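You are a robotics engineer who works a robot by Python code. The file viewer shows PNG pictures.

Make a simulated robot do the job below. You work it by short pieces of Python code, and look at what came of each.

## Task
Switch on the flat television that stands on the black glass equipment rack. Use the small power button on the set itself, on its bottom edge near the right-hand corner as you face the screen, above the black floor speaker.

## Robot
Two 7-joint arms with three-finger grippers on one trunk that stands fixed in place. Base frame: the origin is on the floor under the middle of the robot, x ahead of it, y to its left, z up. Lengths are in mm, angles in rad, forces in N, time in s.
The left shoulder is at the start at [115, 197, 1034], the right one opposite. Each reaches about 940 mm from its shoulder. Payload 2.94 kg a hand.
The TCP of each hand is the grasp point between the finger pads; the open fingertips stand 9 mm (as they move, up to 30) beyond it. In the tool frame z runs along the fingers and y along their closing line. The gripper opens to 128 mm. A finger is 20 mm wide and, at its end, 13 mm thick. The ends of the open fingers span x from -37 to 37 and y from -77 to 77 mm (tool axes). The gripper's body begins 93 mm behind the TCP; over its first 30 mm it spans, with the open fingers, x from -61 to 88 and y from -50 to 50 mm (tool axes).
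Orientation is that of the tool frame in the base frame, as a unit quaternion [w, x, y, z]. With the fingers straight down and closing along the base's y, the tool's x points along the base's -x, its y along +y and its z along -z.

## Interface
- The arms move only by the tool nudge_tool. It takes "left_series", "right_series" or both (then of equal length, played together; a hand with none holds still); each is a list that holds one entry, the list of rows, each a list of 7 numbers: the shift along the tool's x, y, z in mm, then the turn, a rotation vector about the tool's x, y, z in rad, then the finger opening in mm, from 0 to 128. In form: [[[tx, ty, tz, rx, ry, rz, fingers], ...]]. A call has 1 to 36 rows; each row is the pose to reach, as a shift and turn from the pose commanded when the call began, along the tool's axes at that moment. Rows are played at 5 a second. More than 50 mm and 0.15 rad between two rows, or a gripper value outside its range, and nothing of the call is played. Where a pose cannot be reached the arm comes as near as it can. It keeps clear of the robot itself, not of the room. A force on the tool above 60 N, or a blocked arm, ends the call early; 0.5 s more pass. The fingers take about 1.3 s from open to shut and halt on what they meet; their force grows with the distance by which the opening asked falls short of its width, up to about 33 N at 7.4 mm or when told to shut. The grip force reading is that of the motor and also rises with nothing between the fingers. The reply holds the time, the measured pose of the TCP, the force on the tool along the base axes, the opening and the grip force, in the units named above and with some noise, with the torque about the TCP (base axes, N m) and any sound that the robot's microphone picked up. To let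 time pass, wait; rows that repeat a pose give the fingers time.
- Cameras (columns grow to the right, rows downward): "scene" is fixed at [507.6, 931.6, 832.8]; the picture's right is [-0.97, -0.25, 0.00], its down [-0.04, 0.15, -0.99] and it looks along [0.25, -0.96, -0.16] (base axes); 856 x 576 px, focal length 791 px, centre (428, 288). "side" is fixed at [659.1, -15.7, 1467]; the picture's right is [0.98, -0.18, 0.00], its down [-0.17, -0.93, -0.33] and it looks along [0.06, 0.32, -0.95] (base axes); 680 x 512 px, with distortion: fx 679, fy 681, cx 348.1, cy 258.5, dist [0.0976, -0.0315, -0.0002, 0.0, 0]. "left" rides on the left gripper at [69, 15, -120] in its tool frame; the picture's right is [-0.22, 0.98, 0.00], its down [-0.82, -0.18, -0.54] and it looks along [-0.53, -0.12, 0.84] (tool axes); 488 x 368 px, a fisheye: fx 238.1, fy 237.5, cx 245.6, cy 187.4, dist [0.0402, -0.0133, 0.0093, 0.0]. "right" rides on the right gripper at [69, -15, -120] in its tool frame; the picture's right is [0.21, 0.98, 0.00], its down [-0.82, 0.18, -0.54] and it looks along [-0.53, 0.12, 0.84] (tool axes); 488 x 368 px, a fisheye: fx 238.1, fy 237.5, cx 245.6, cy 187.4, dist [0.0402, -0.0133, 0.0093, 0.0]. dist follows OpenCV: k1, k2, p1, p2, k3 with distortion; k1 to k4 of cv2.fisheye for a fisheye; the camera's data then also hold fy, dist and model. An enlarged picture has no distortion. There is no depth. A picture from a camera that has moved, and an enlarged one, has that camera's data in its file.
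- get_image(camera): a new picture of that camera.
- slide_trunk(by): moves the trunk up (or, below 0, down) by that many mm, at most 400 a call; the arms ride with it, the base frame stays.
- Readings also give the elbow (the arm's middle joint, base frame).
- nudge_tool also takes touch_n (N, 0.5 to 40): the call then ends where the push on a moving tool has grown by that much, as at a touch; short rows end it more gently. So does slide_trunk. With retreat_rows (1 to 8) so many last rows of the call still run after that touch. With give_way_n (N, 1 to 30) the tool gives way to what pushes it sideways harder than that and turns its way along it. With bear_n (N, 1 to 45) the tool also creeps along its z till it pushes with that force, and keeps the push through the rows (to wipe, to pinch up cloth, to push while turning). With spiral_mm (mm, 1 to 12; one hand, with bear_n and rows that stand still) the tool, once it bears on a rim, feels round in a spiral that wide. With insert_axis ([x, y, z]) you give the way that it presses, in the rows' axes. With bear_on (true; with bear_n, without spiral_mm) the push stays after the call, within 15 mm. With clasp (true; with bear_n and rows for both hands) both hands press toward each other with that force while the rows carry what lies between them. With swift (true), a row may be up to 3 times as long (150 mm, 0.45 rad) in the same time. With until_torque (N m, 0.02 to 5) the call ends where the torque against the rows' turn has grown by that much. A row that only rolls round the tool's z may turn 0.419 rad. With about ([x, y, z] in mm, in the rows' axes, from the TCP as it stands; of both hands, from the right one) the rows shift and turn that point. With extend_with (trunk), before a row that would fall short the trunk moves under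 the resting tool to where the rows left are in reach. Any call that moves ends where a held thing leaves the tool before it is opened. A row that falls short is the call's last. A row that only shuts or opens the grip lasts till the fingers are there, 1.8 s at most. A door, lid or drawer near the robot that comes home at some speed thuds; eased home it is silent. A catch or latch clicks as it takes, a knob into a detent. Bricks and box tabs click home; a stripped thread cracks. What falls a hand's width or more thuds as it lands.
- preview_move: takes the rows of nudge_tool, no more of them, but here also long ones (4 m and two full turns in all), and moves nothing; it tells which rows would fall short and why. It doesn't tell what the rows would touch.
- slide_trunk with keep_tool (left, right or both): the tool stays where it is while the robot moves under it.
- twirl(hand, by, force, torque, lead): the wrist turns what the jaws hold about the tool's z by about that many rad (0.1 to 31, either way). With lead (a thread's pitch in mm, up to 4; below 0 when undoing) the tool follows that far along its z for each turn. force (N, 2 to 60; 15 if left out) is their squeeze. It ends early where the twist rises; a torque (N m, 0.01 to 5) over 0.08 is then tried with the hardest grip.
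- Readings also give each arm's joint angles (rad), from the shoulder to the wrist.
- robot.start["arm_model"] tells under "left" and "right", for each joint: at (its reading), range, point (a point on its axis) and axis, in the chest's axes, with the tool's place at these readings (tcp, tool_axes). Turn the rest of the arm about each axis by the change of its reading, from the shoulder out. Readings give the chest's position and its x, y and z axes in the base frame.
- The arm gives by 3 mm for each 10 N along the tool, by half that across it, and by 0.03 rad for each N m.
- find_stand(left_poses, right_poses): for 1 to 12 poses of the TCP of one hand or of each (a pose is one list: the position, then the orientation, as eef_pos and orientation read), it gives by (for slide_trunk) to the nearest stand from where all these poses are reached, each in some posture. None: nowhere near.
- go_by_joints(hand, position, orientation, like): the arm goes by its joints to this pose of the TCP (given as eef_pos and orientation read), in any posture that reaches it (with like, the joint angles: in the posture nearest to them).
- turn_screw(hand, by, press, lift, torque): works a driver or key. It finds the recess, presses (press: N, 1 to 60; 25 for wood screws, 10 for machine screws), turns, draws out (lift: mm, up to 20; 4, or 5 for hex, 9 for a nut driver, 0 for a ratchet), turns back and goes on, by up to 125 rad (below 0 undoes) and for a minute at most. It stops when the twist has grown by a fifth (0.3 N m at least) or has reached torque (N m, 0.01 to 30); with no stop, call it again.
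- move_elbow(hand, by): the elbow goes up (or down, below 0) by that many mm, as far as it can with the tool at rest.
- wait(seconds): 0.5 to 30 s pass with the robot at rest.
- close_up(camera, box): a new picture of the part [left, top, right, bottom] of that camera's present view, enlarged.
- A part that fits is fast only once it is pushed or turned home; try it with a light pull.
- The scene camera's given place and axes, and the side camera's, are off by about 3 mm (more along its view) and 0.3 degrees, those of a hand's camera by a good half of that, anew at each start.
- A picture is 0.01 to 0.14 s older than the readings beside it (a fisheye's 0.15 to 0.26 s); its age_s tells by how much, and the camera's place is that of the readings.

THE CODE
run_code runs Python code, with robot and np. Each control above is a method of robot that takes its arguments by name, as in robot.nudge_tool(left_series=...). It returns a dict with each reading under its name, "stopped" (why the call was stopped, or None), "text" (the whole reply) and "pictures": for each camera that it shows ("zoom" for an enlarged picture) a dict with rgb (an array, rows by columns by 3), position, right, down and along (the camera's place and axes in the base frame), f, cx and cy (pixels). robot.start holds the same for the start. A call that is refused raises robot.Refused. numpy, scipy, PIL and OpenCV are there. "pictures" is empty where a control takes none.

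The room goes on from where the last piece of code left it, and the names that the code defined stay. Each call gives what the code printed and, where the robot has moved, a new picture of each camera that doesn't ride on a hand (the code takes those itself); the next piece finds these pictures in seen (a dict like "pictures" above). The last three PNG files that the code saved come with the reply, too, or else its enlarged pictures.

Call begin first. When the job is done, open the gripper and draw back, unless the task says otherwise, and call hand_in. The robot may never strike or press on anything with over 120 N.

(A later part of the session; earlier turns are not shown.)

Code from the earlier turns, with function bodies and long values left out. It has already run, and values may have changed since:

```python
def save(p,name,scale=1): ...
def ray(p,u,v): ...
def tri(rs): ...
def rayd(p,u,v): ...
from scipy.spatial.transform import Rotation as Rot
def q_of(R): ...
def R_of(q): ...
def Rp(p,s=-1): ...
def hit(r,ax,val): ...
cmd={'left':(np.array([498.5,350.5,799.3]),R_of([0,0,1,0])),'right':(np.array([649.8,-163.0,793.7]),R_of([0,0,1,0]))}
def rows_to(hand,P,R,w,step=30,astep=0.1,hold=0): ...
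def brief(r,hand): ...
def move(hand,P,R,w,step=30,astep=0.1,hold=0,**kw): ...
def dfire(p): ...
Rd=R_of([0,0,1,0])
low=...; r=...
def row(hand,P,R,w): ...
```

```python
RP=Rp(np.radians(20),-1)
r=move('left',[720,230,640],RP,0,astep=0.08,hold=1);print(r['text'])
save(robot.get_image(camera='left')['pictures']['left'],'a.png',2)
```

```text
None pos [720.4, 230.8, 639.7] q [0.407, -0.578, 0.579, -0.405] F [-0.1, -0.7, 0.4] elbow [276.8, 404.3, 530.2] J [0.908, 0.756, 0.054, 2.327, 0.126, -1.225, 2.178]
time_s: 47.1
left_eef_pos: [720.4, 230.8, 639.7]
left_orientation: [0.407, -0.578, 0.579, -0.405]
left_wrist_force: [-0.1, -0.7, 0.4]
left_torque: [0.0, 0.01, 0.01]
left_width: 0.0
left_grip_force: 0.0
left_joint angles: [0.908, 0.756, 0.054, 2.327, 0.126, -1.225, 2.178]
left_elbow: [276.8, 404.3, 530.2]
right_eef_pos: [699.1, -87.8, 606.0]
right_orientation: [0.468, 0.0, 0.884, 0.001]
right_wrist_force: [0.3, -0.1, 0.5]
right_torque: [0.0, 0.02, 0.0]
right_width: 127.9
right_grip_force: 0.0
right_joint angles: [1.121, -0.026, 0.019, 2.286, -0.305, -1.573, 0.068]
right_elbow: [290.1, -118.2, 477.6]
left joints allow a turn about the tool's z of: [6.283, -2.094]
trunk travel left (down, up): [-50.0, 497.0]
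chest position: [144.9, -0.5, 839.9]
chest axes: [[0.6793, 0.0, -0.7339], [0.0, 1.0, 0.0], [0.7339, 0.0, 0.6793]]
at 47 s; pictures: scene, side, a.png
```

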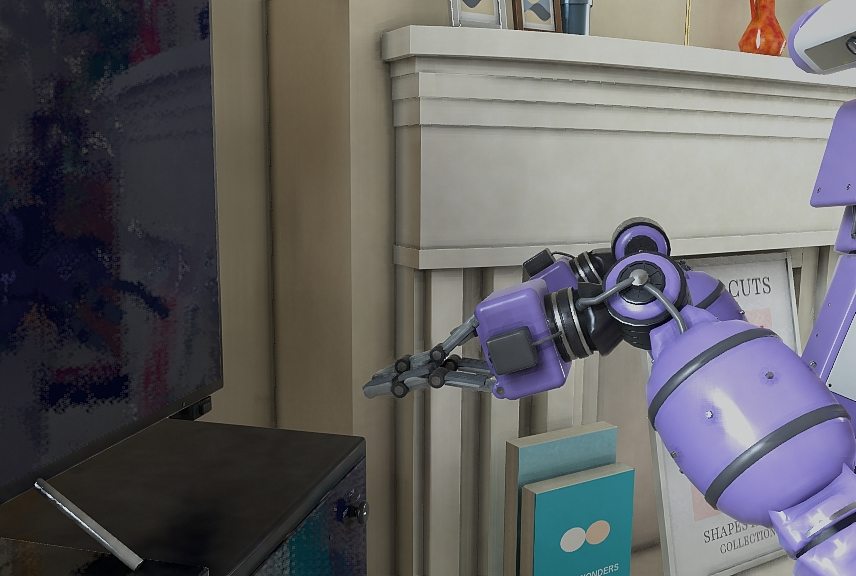

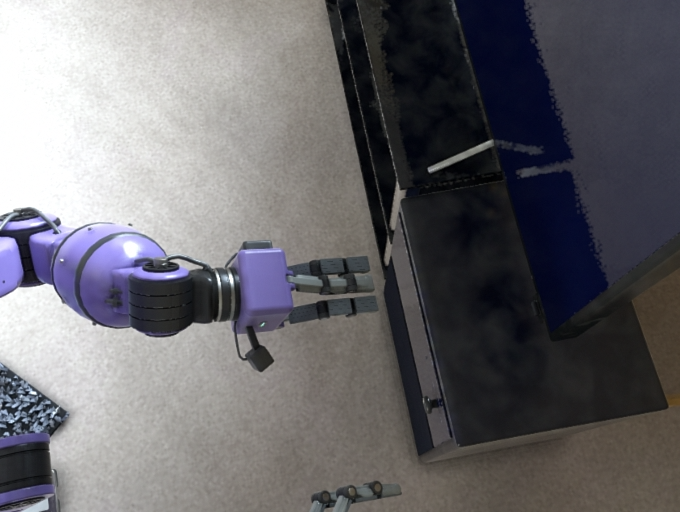

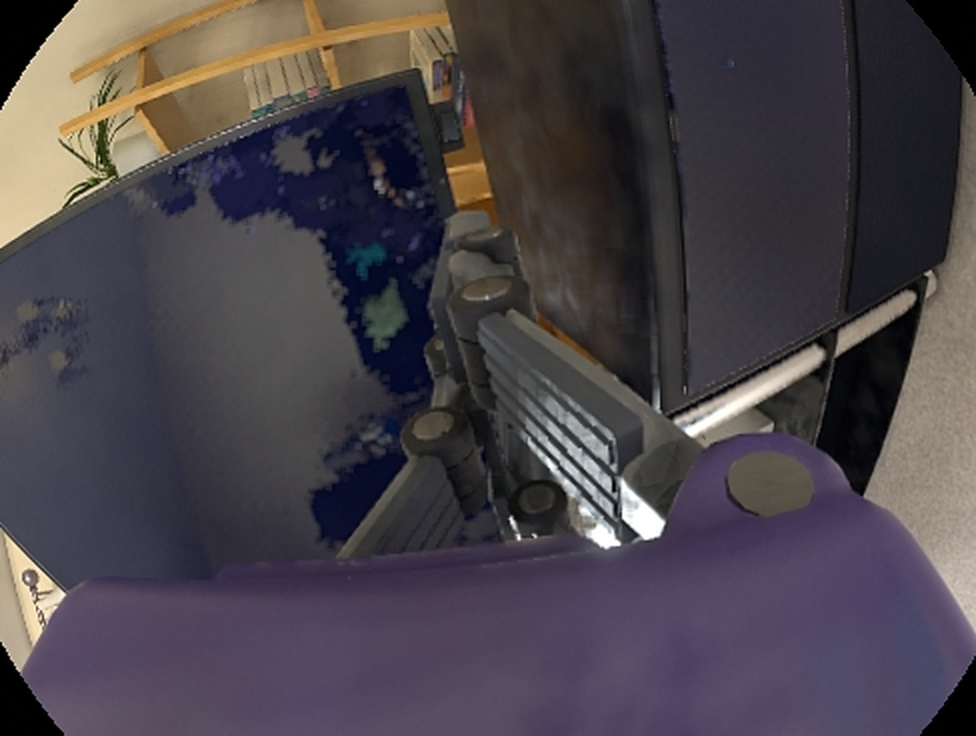

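```python
r=move('left',[800,174,600],RP,0,step=20)
r=move('left',[880,174,572],RP,0,step=15,hold=2,touch_n=5)
def looks(b1=[150,360,290,454],b2=[450,255,580,353]):
    A=robot.close_up(camera='scene',box=b1)['pictures']['zoom'];B=robot.close_up(camera='side',box=b2)['pictures']['zoom']
    C=robot.close_up(camera='left',box=[170,40,300,138])['pictures']['zoom']
    save(A,'a.png');save(B,'b.png');save(C,'c.png');return A,B,C
A,B,C=looks()
```

```text
None pos [800.3, 174.8, 599.2] q [0.407, -0.578, 0.579, -0.405] F [-0.3, 0.6, -0.2] elbow [329.7, 343.2, 520.8] J [1.094, 0.625, -0.115, 2.037, -0.035, -1.114, 2.178]
None pos [880.9, 175.3, 570.6] q [0.406, -0.577, 0.581, -0.405] F [0.5, 0.6, -0.3] elbow [372.6, 317.5, 532.2] J [1.232, 0.599, -0.14, 1.724, -0.028, -0.934, 2.162]
at 55 s; pictures: scene, side, a.png, b.png, c.png
```

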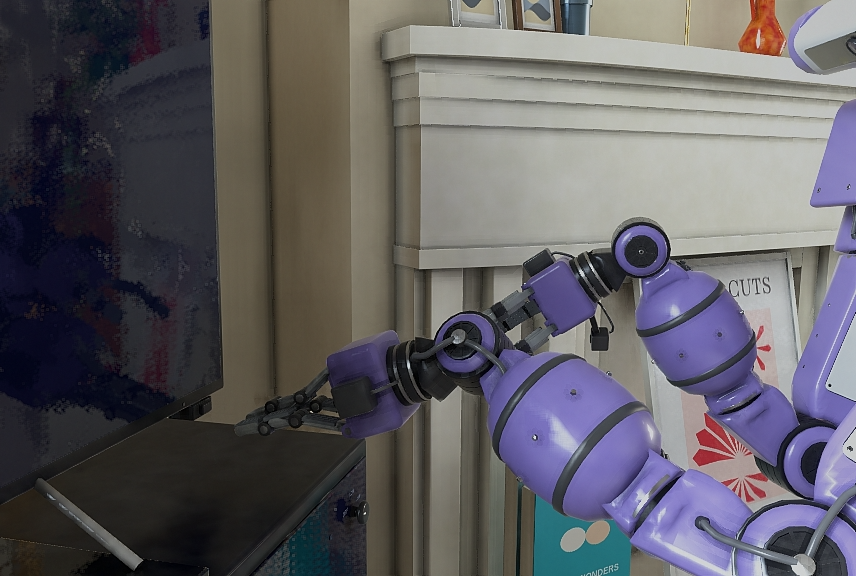

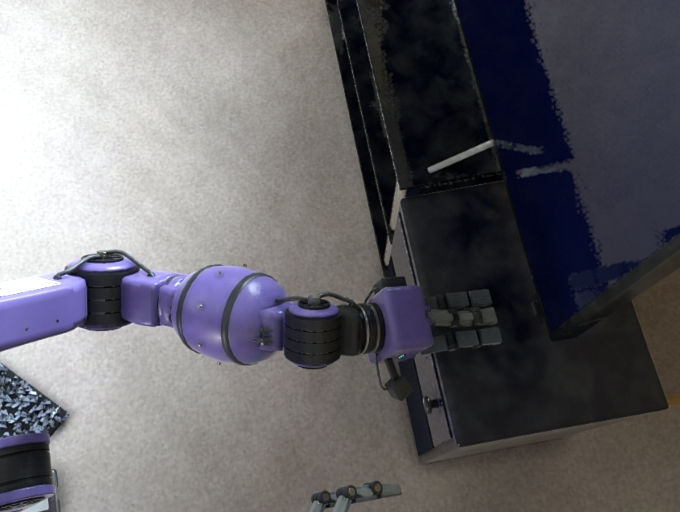

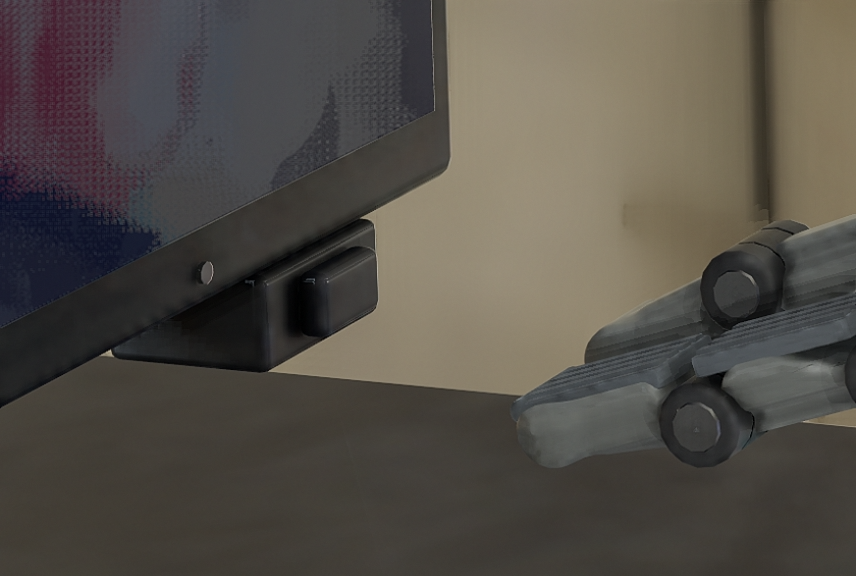

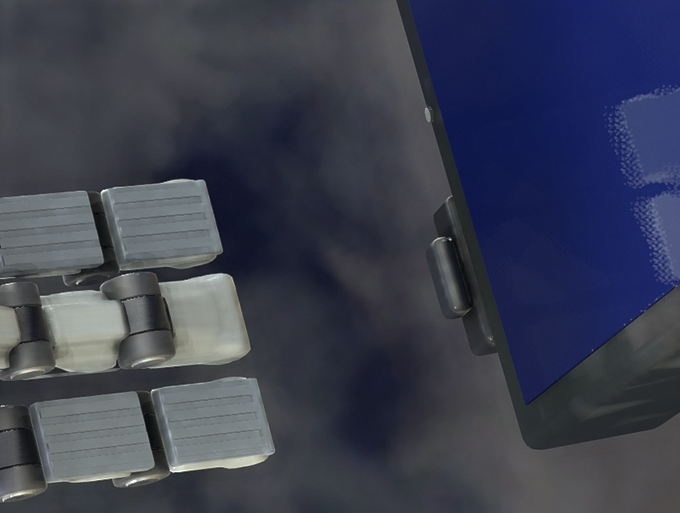

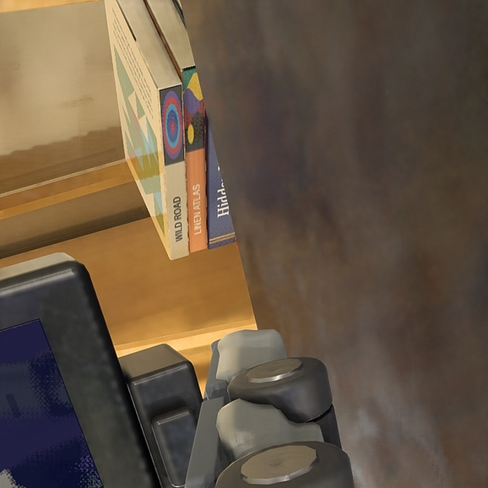

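```python
Pm=np.array(r['left_eef_pos']);Rm=R_of(r['left_orientation'])
for n,a,b in [('padL',(514,405),(204,181)),('padR',(563,369),(221,250)),('thumbL',(587,349),(232,277)),('btnTL',(327,280),(434,241)),('btnTR',(375,250),(455,312)),('btnBL',(330,335),(427,250))]:
    X,e=tri([ray(A,*a),ray(B,*b)]);print(n,X.round(1),e,(Rm.T@(X-Pm)).round(1))
def proj(p,X):
    d=np.array(X)-p['position'];return (round(p['cx']+p['f']*(d@p['right'])/(d@p['along'])),round(p['cy']+p['f']*(d@p['down'])/(d@p['along'])))
for t in ([-37,0,29.5],[-17,0,29.5],[-10,-7,29.5],[10,-7,29.5]):
    print(t,proj(A,Pm+Rm@t),proj(B,Pm+Rm@t))
print(proj(C,[955,164,568.5]),proj(C,[955,164,558.5]),proj(C,[960,134.3,586.7]))
```

```text
padL [902.4 212.4 559.7] [3.3, 3.3] [-37.1   3.1  23.8]
padR [902.6 193.4 559.9] [3.8, 3.8] [-18.2   2.8  24. ]
thumbL [902.7 185.3 561.1] [3.3, 3.3] [-10.1   1.6  23.7]
btnTL [954.7 183.4 568.9] [3.3, 3.3] [ -8.4 -23.5  69.9]
btnTR [955.5 164.3 568.5] [3.8, 3.8] [ 10.7 -23.6  70.8]
btnBL [955.1 183.4 558.7] [2.8, 2.8] [ -8.3 -14.1  73.7]
[-37, 0, 29.5] (500, 401) (239, 169)
[-17, 0, 29.5] (556, 366) (257, 241)
[-10, -7, 29.5] (561, 317) (278, 259)
[10, -7, 29.5] (615, 284) (298, 332)
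(196, 416) (232, 404) (84, 316)
at 55 s; pictures: none, as the robot has not moved
```

```python
r=move('left',[890,173,568],RP,20,step=15,hold=5)
print(r['left_width'])
A,B,C=looks(b1=[165,370,275,444],b2=[465,265,575,348])
```

```text
None pos [891.3, 174.3, 568.0] q [0.406, -0.577, 0.581, -0.405] F [0.3, 0.3, -1.2] elbow [379.9, 314.5, 535.6] J [1.253, 0.595, -0.152, 1.682, -0.033, -0.911, 2.169]
20.2
at 58 s; pictures: scene, side, a.png, b.png, c.png
```

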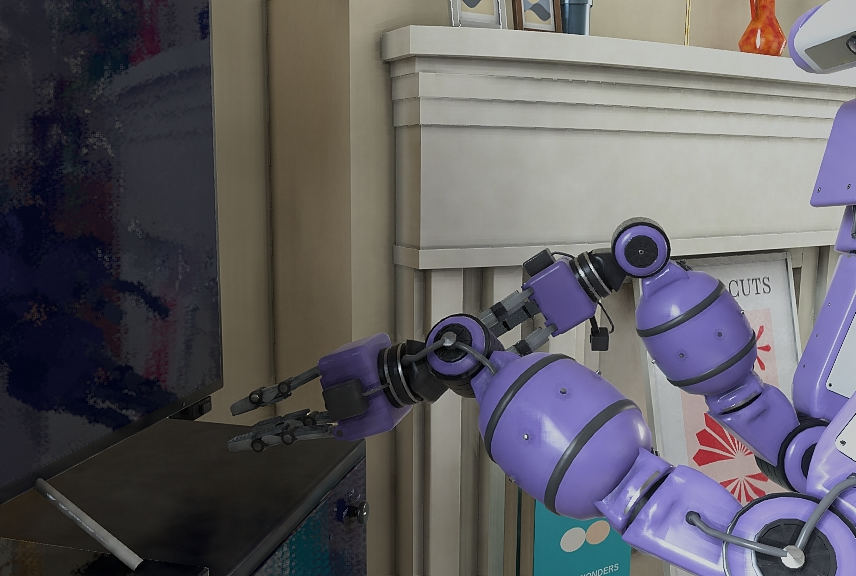

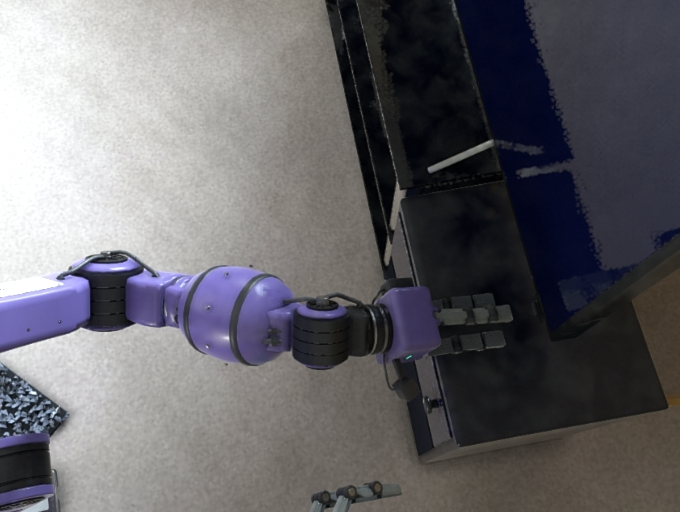

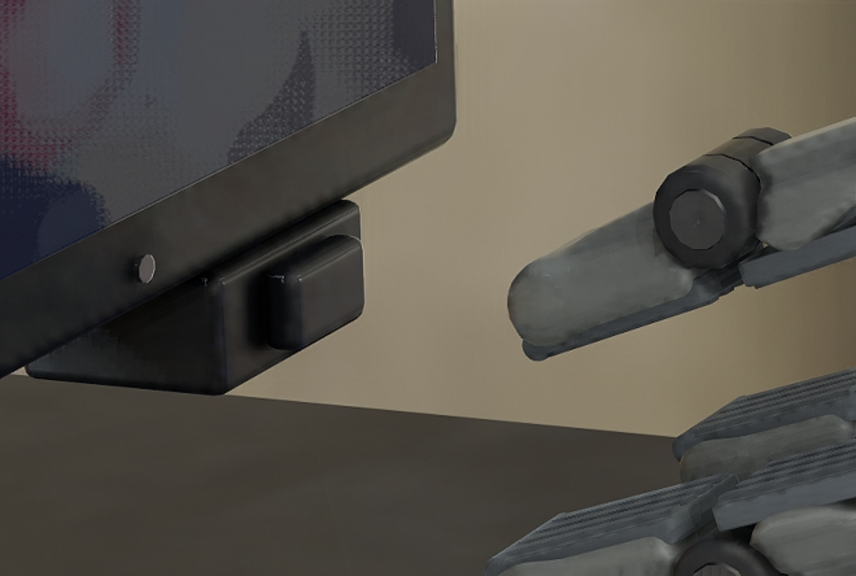

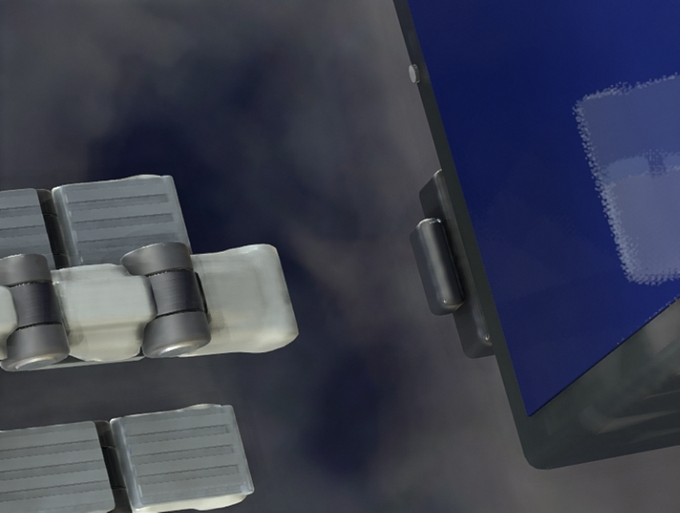

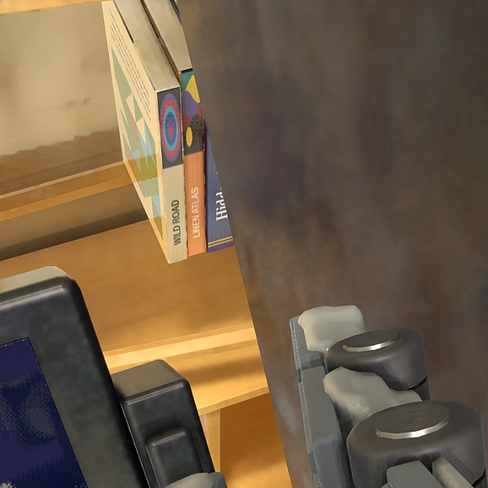

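```python
Pm=np.array(r['left_eef_pos']);Rm=R_of(r['left_orientation'])
for n,a,b in [('thumb lead L',(509,305),(277,247)),('thumb pad L',(525,352),(262,256)),('btnTL',(299,279),(418,222)),('btnTR',(362,240),(444,307)),('btnBL',(302,347),(411,233))]:
    X,e=tri([ray(A,*a),ray(B,*b)]);print(n,X.round(1),e,(Rm.T@(X-Pm)).round(1))
for zz in (565,570):
    print(zz,hit(ray(B,276,245),2,zz).round(1),hit(ray(B,297,338),2,zz).round(1))
print(hit(ray(B,411,232),2,560).round(1),hit(ray(B,433,312),2,560).round(1))
```

```text
thumb lead L [922.2 183.9 567.9] [2.9, 2.9] [ -9.8 -10.4  29.1]
thumb pad L [920.2 183.9 561.3] [2.7, 2.7] [-9.7 -3.5 29.4]
btnTL [954.4 183.8 568.8] [3.4, 3.4] [ -9.8 -22.3  59. ]
btnTR [955.3 164.4 568.5] [3.7, 3.7] [  9.7 -22.4  59.9]
btnBL [955.  183.6 558.9] [2.9, 2.9] [ -9.6 -13.2  62.9]
565 [920.2 183.8 565. ] [919.3 162.6 565. ]
570 [918.7 182.7 570. ] [917.8 161.6 570. ]
[951.9 182.3 560. ] [951.7 163.7 560. ]
at 58 s; pictures: none, as the robot has not moved
```

```python
r=move('left',[916,173,564],RP,20,step=5,hold=3,touch_n=3)
A,B,C=looks(b1=[165,370,275,444],b2=[465,265,575,348])
```

```text
None pos [916.5, 174.0, 564.6] q [0.406, -0.577, 0.581, -0.405] F [-0.2, -0.6, 0.5] elbow [398.9, 305.8, 545.1] J [1.309, 0.583, -0.152, 1.574, -0.026, -0.859, 2.152]
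at 60 s; pictures: scene, side, a.png, b.png, c.png
```

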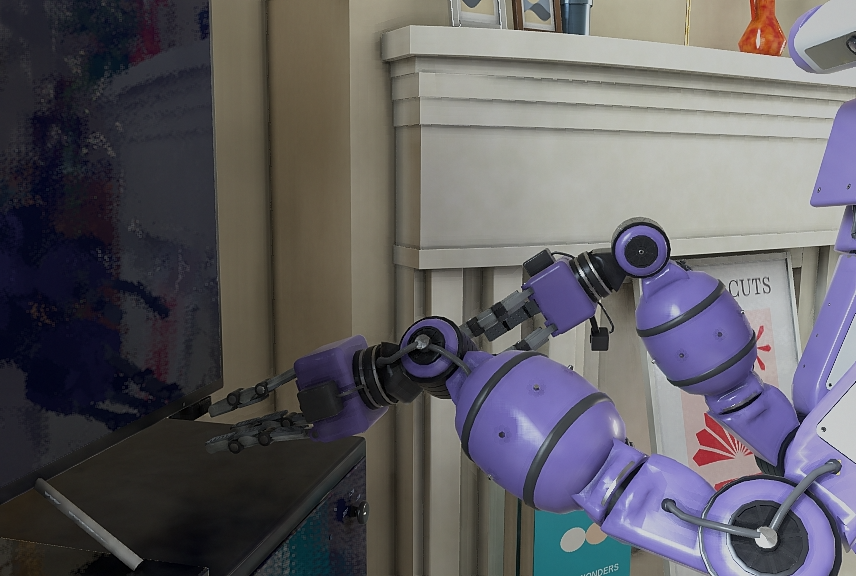

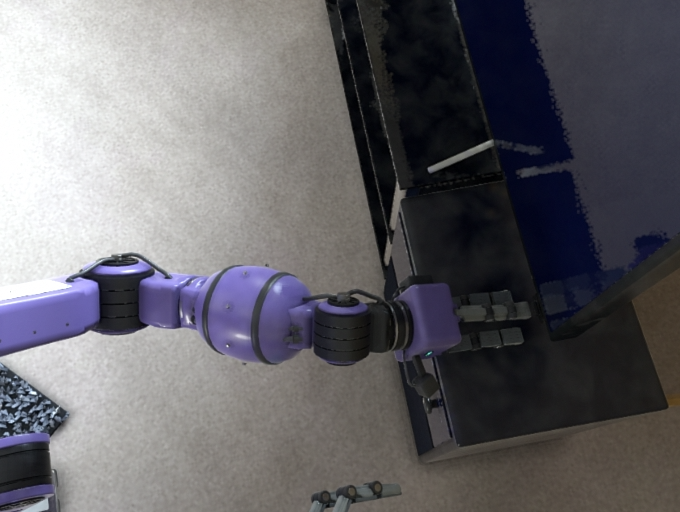

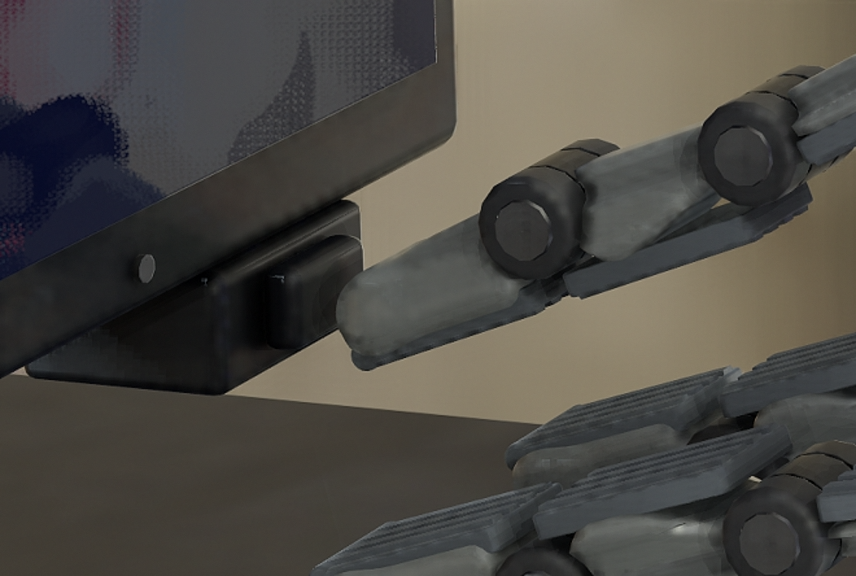

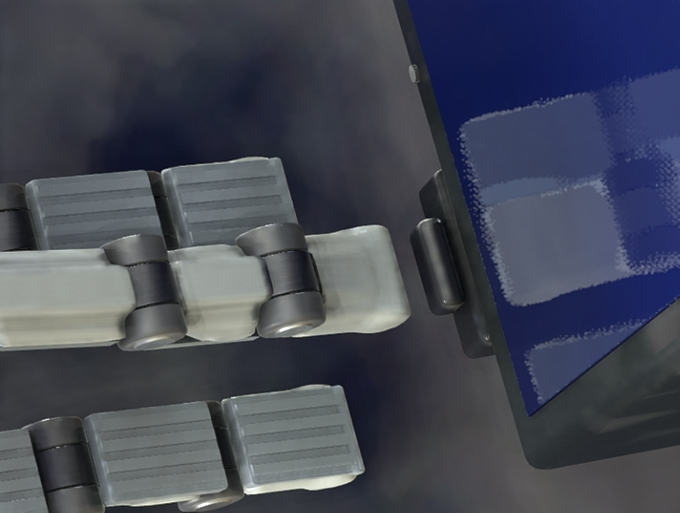

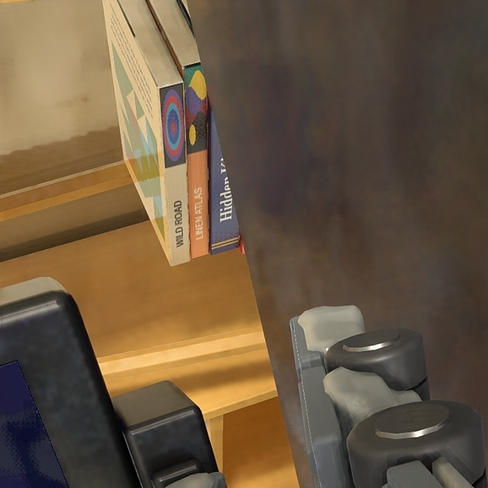

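```python
def press(depth,tn,back=(5,12)):
    P0,R0=cmd['left']
    ds=list(np.arange(3,depth+0.01,0.5))
    rows=[row('left',P0+[d,0,-0.5],R0,20) for d in ds]+[row('left',P0+[depth-b,0,-0.5],R0,20) for b in back]
    r=robot.nudge_tool(left_series=[rows],touch_n=tn,retreat_rows=len(back))
    print(r['text']);return r
r=press(15,5)
r2=robot.wait(seconds=2);print(r2['text'])
A,B,C=looks(b1=[165,370,275,444],b2=[465,265,575,348])
```

```text
time_s: 65.0
left_eef_pos: [914.0, 174.0, 564.2]
left_orientation: [0.406, -0.577, 0.581, -0.405]
left_wrist_force: [-0.2, 0.7, -0.5]
left_torque: [0.01, 0.01, 0.0]
left_width: 20.2
left_grip_force: 0.1
left_joint angles: [1.306, 0.585, -0.154, 1.583, -0.028, -0.862, 2.157]
left_elbow: [397.0, 306.6, 545.1]
right_eef_pos: [699.1, -87.8, 605.9]
right_orientation: [0.468, 0.0, 0.884, 0.001]
right_wrist_force: [0.0, 0.5, -0.2]
right_torque: [0.01, 0.01, 0.0]
right_width: 127.9
right_grip_force: 0.0
right_joint angles: [1.119, -0.026, 0.019, 2.285, -0.304, -1.569, 0.068]
right_elbow: [290.8, -120.9, 478.3]
left joints allow a turn about the tool's z of: [6.283, -2.094]
a touch in row 19; it went on from row 26
trunk travel left (down, up): [-50.0, 497.0]
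chest position: [144.7, -0.1, 839.6]
chest axes: [[0.6795, 0.0, -0.7337], [0.0, 1.0, 0.0], [0.7337, 0.0, 0.6795]]
heard: click
time_s: 67.0
left_eef_pos: [913.7, 174.0, 564.3]
left_orientation: [0.406, -0.577, 0.581, -0.405]
left_wrist_force: [-0.4, -0.2, 0.8]
left_mean force: [0.16, -0.13, -0.02]
left_torque: [0.02, 0.02, 0.0]
left_width: 20.2
left_grip_force: 0.1
left_joint angles: [1.304, 0.585, -0.154, 1.585, -0.026, -0.864, 2.157]
left_elbow: [397.0, 306.6, 545.1]
right_eef_pos: [699.0, -87.7, 605.9]
right_orientation: [0.468, 0.0, 0.884, 0.001]
right_wrist_force: [-1.0, -0.2, 0.8]
right_mean force: [-0.05, 0.09, -0.04]
right_torque: [0.0, -0.03, 0.01]
right_width: 127.9
right_grip_force: 0.0
right_joint angles: [1.119, -0.026, 0.019, 2.285, -0.304, -1.569, 0.07]
right_elbow: [290.8, -120.9, 478.3]
trunk travel left (down, up): [-50.0, 497.0]
chest position: [144.6, -0.1, 839.6]
chest axes: [[0.6795, 0.0, -0.7337], [0.0, 1.0, 0.0], [0.7337, 0.0, 0.6795]]
at 67 s; pictures: scene, side, a.png, b.png, c.png
```

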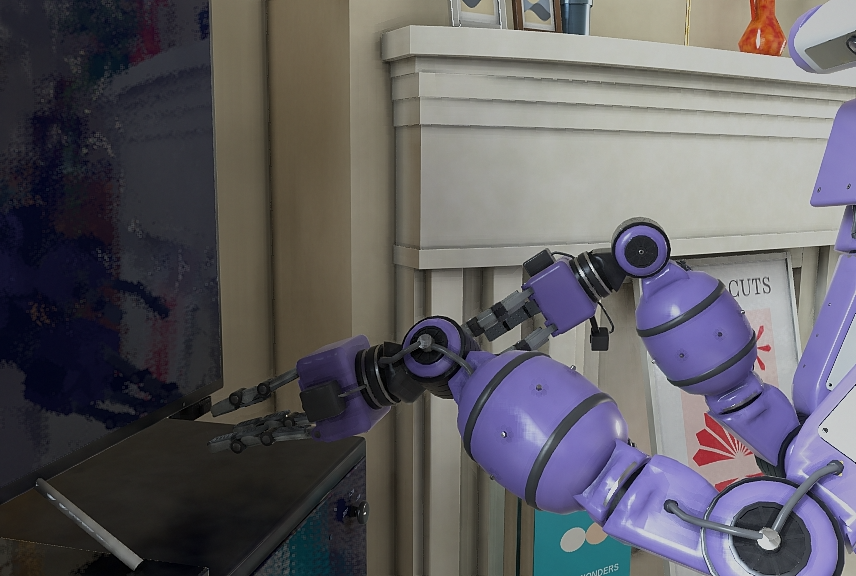

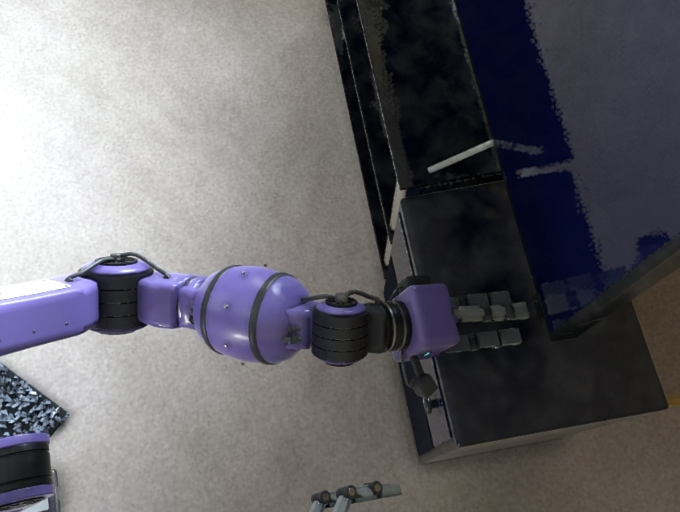

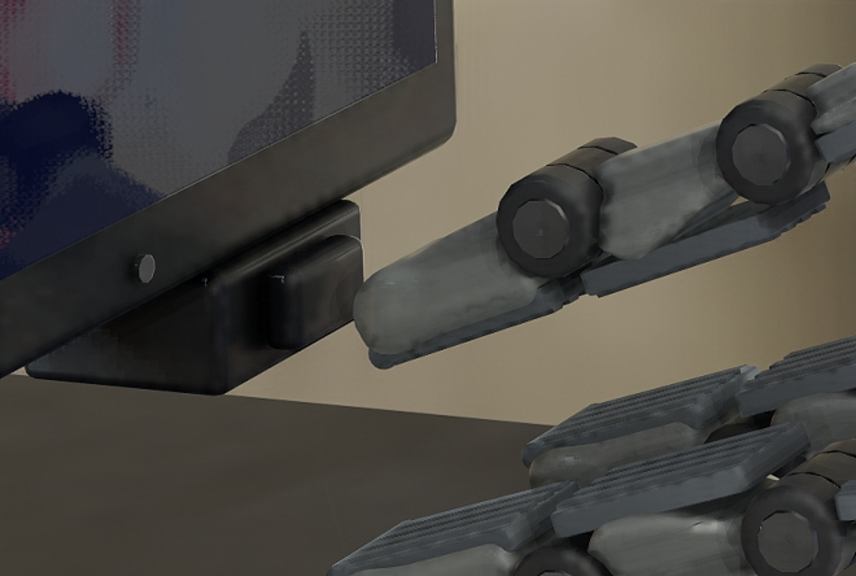

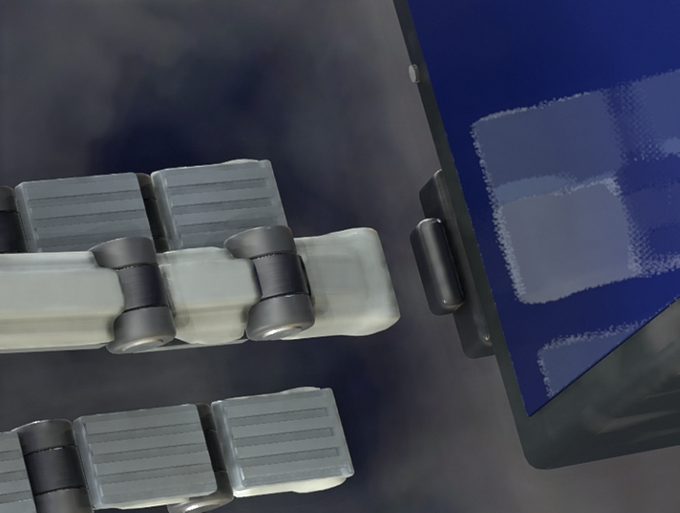

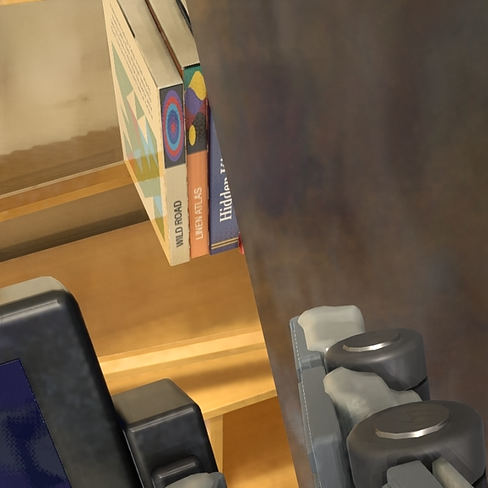

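```python
for i in range(4):
    r2=robot.wait(seconds=3)
    p=robot.get_image(camera='scene')['pictures']['scene']['rgb']
    print(r2['time_s'],p[50:350,20:190].mean((0,1)).round(1),p[402:407,182:186].mean((0,1)).round(1),[x for x in r2['text'].split('\n') if 'heard' in x])
A=robot.close_up(camera='scene',box=[165,370,275,444])['pictures']['zoom'];save(A,'a.png')
```

```text
70.0 [30.2 30.  41.6] [22.6 24.  22.4] []
73.0 [30.2 30.  41.6] [22.6 23.2 22.8] []
76.0 [30.2 30.  41.6] [22.8 23.2 22.7] []
79.0 [30.2 30.  41.6] [22.  23.6 22.8] []
at 79 s; pictures: scene, side, a.png
```

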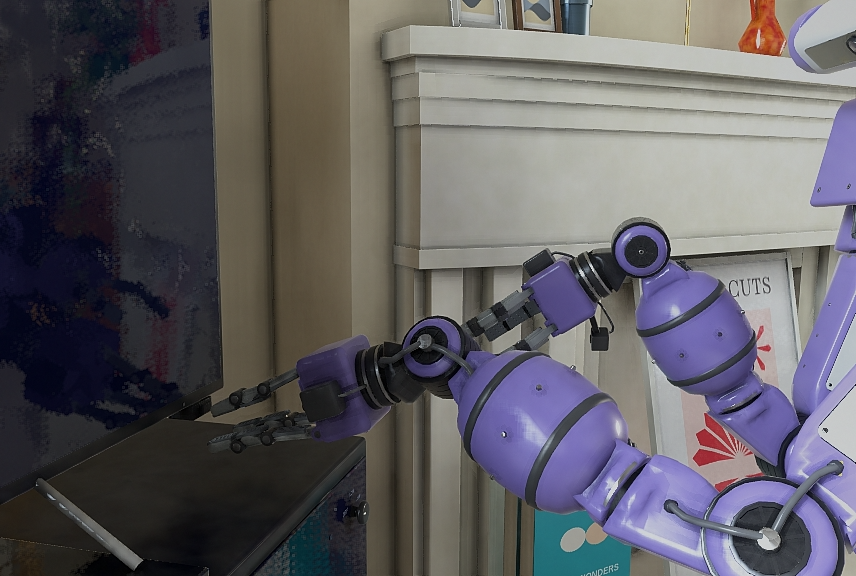

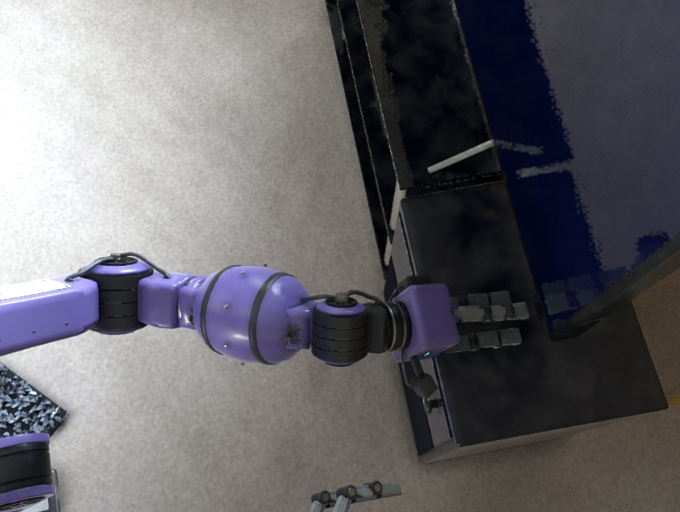

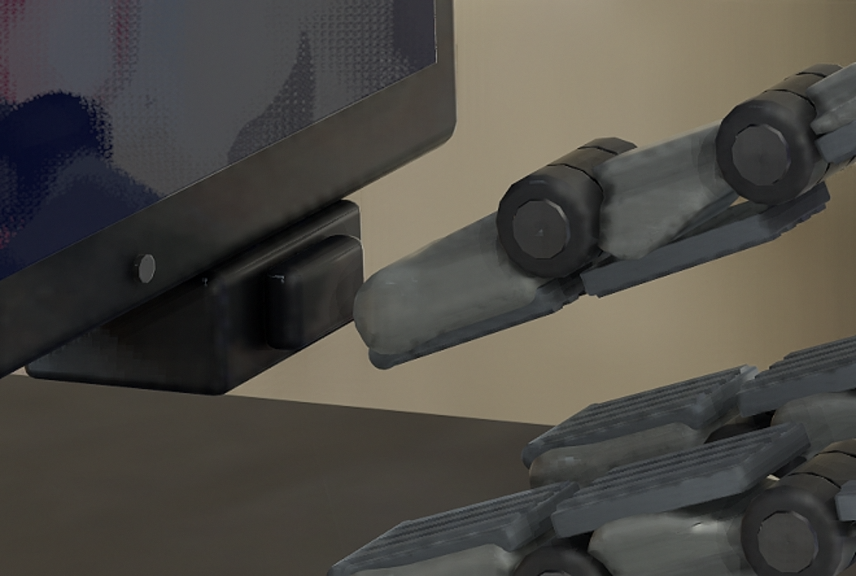

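```python
r2=robot.wait(seconds=20)
p=robot.get_image(camera='scene')['pictures']['scene']['rgb']
print(r2['time_s'],p[50:350,20:190].mean((0,1)).round(1),[x for x in r2['text'].split('\n') if 'heard' in x])
cmd['left']=(np.array([913.3,173,563.6]),RP)
r=move('left',[860,200,590],RP,20,step=15,hold=2)
save(robot.get_image(camera='left')['pictures']['left'],'a.png',2)
save(robot.close_up(camera='left',box=[170,60,290,180])['pictures']['zoom'],'b.png',2)
save(robot.get_image(camera='right')['pictures']['right'],'c.png',2)
```

```text
99.0 [30.2 30.  41.6] []
None pos [859.8, 201.3, 589.0] q [0.406, -0.579, 0.581, -0.404] F [0.4, 0.9, -0.4] elbow [360.4, 343.6, 534.2] J [1.18, 0.654, -0.096, 1.824, 0.037, -0.977, 2.143]
at 100 s; pictures: scene, side, a.png, b.png, c.png
```

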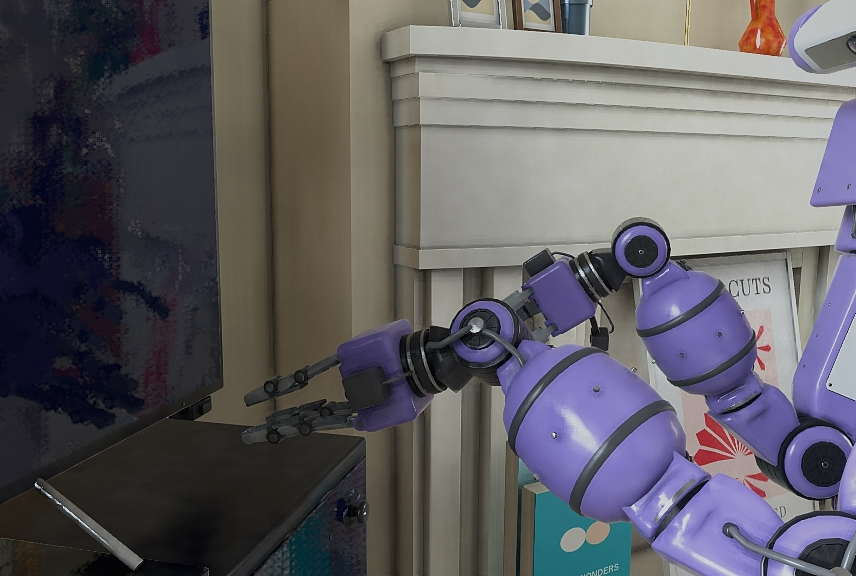

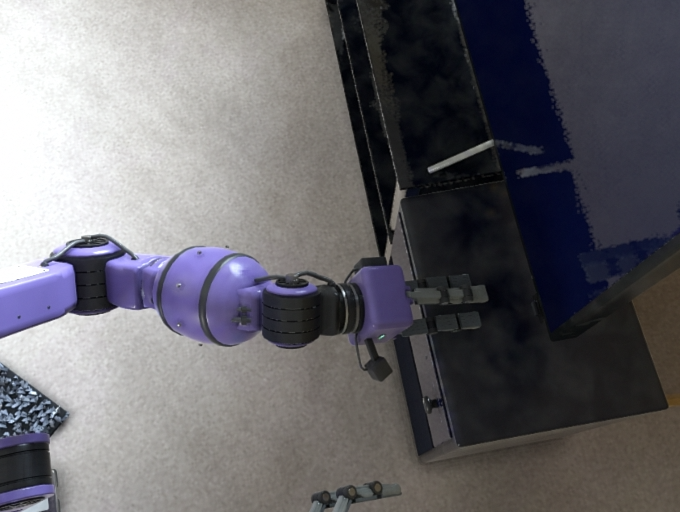

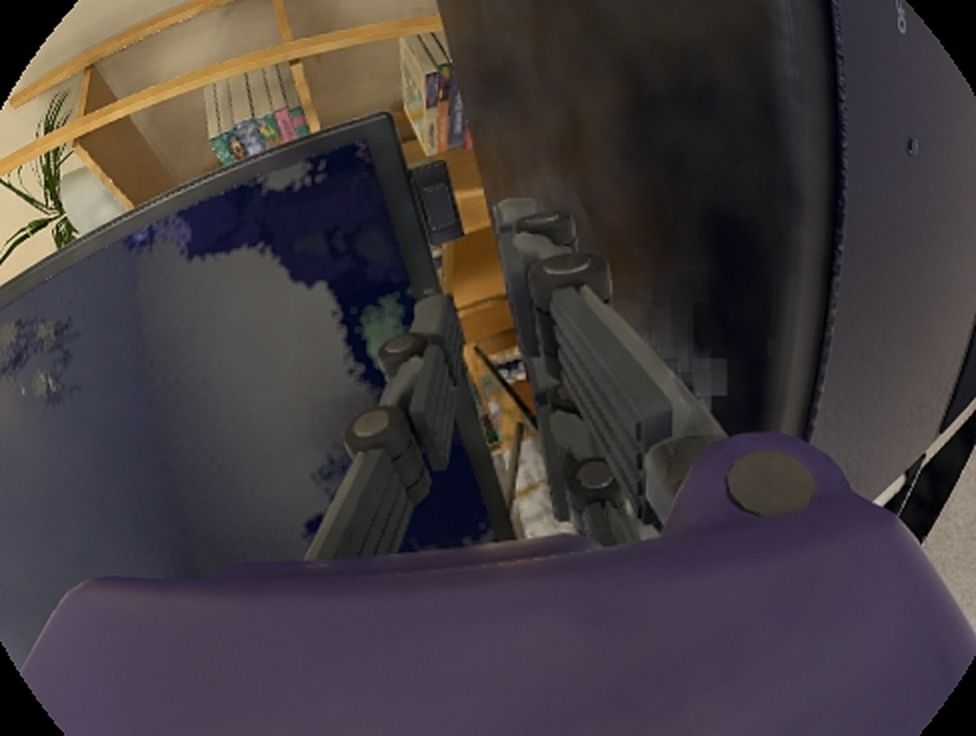

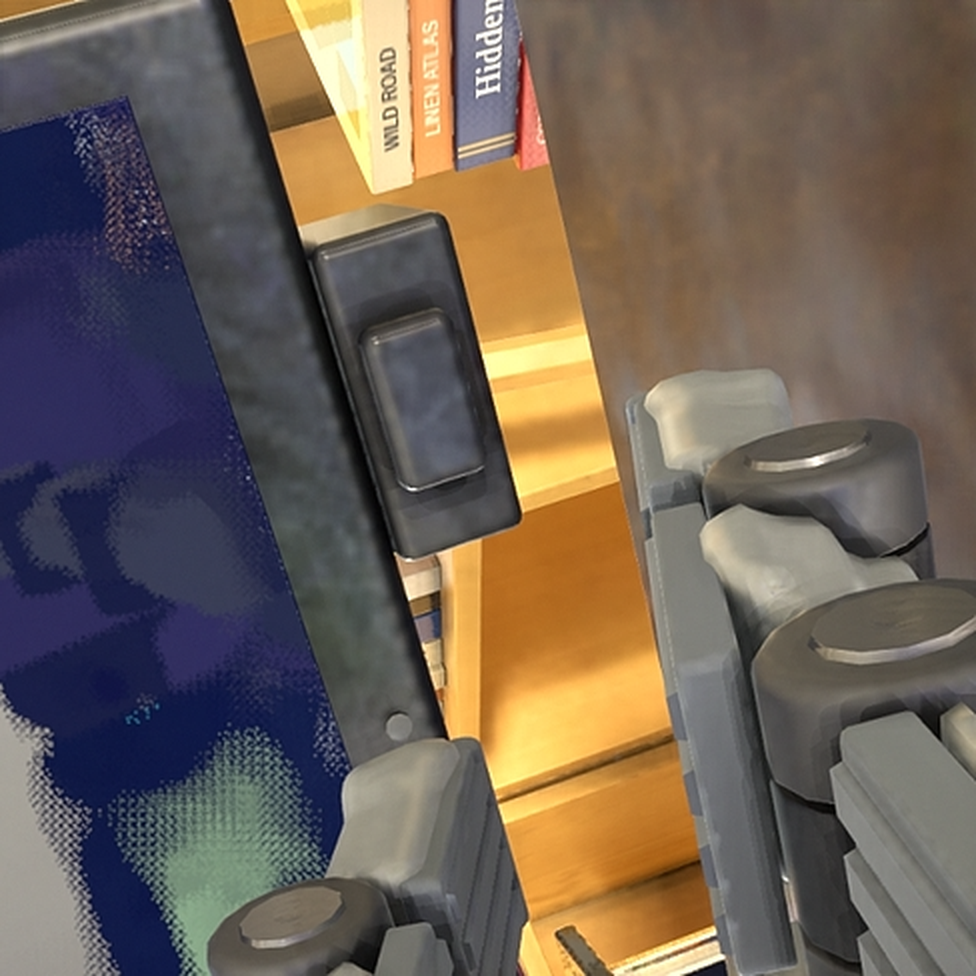

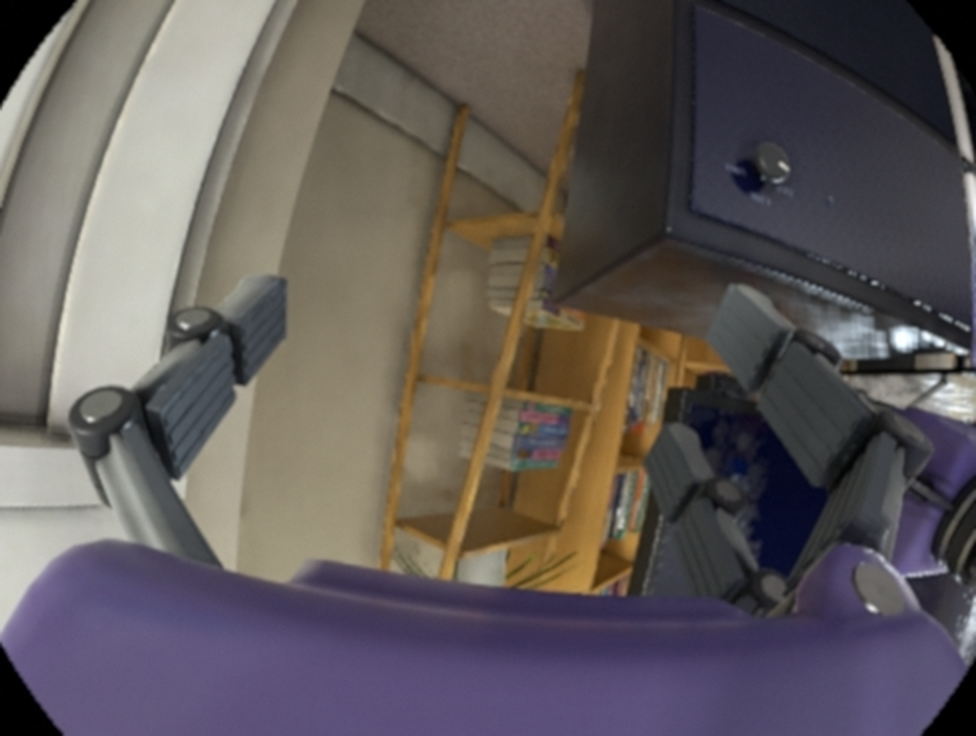

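```python
r=move('left',[895,173,564],RP,20,step=12)
r=move('left',[916,173,563.5],RP,20,step=5,hold=2,touch_n=3)
def heard(r): return [x for x in r['text'].split('\n') if 'heard' in x or 'touch' in x]
def state():
    p=robot.get_image(camera='scene')['pictures']['scene']['rgb']
    return p[50:350,20:190].mean((0,1)).round(1),p[402:407,182:186].mean((0,1)).round(1)
s0=state();print(s0)
P0,R0=cmd['left']
rows=[row('left',P0+[d,0,0],R0,20) for d in np.arange(3,15.01,0.5)]
r=robot.nudge_tool(left_series=[rows],touch_n=5);brief(r,'left');print(r['time_s'],heard(r),state())
cmd['left']=(np.array(r['left_eef_pos']),RP)
A=robot.close_up(camera='scene',box=[165,370,275,444])['pictures']['zoom'];save(A,'a.png')
for i in range(6):
    r2=robot.wait(seconds=0.5);s=state();print(r2['time_s'],r2['left_eef_pos'],r2['left_mean force'],heard(r2),s)
    if np.abs(s[0]-s0[0]).max()>6 or np.abs(s[1]-s0[1]).max()>15:break
A=robot.close_up(camera='scene',box=[165,370,275,444])['pictures']['zoom'];save(A,'b.png')
r=move('left',cmd['left'][0]+[-14,0,0],RP,20,step=7,hold=2);print(heard(r),state())
A=robot.close_up(camera='scene',box=[165,370,275,444])['pictures']['zoom'];save(A,'c.png')
```

```text
None pos [895.7, 174.9, 561.3] q [0.406, -0.577, 0.581, -0.405] F [-0.4, 0.0, 1.2] elbow [378.6, 310.7, 536.9] J [1.257, 0.585, -0.143, 1.658, -0.037, -0.89, 2.159]
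None pos [916.5, 175.0, 561.2] q [0.406, -0.577, 0.581, -0.405] F [0.2, 0.3, 0.7] elbow [397.5, 301.9, 544.3] J [1.307, 0.578, -0.145, 1.571, -0.026, -0.855, 2.143]
(array([30.3, 30. , 41.6]), array([23.1, 23.6, 23.5]))
stopped in row 22 (left hand): the force on the tool changed by as much as was asked; the commanded pose now lies on the row's line, as far along as the tool got pos [925.7, 174.4, 564.6] q [0.406, -0.578, 0.58, -0.406] F [-2.9, 0.8, 1.3] elbow [406.2, 301.6, 549.4] J [1.333, 0.578, -0.152, 1.534, -0.023, -0.841, 2.145]
108.2 ['heard: click'] (array([111.9, 134.3,  89.4]), array([191.4, 193.6, 194. ]))
108.8 [925.7, 174.4, 564.7] [-2.66, 0.47, 0.03] [] (array([111.7, 133.9,  88.8]), array([191.5, 194. , 193.8]))
None pos [910.9, 174.2, 563.9] q [0.406, -0.578, 0.58, -0.405] F [-0.3, -0.4, -0.2] elbow [392.3, 304.0, 542.5] J [1.3, 0.578, -0.145, 1.59, -0.028, -0.864, 2.145]
[] (array([112.1, 134.4,  89.6]), array([191.6, 193.6, 193.8]))
at 110 s; pictures: scene, side, a.png, b.png, c.png
```

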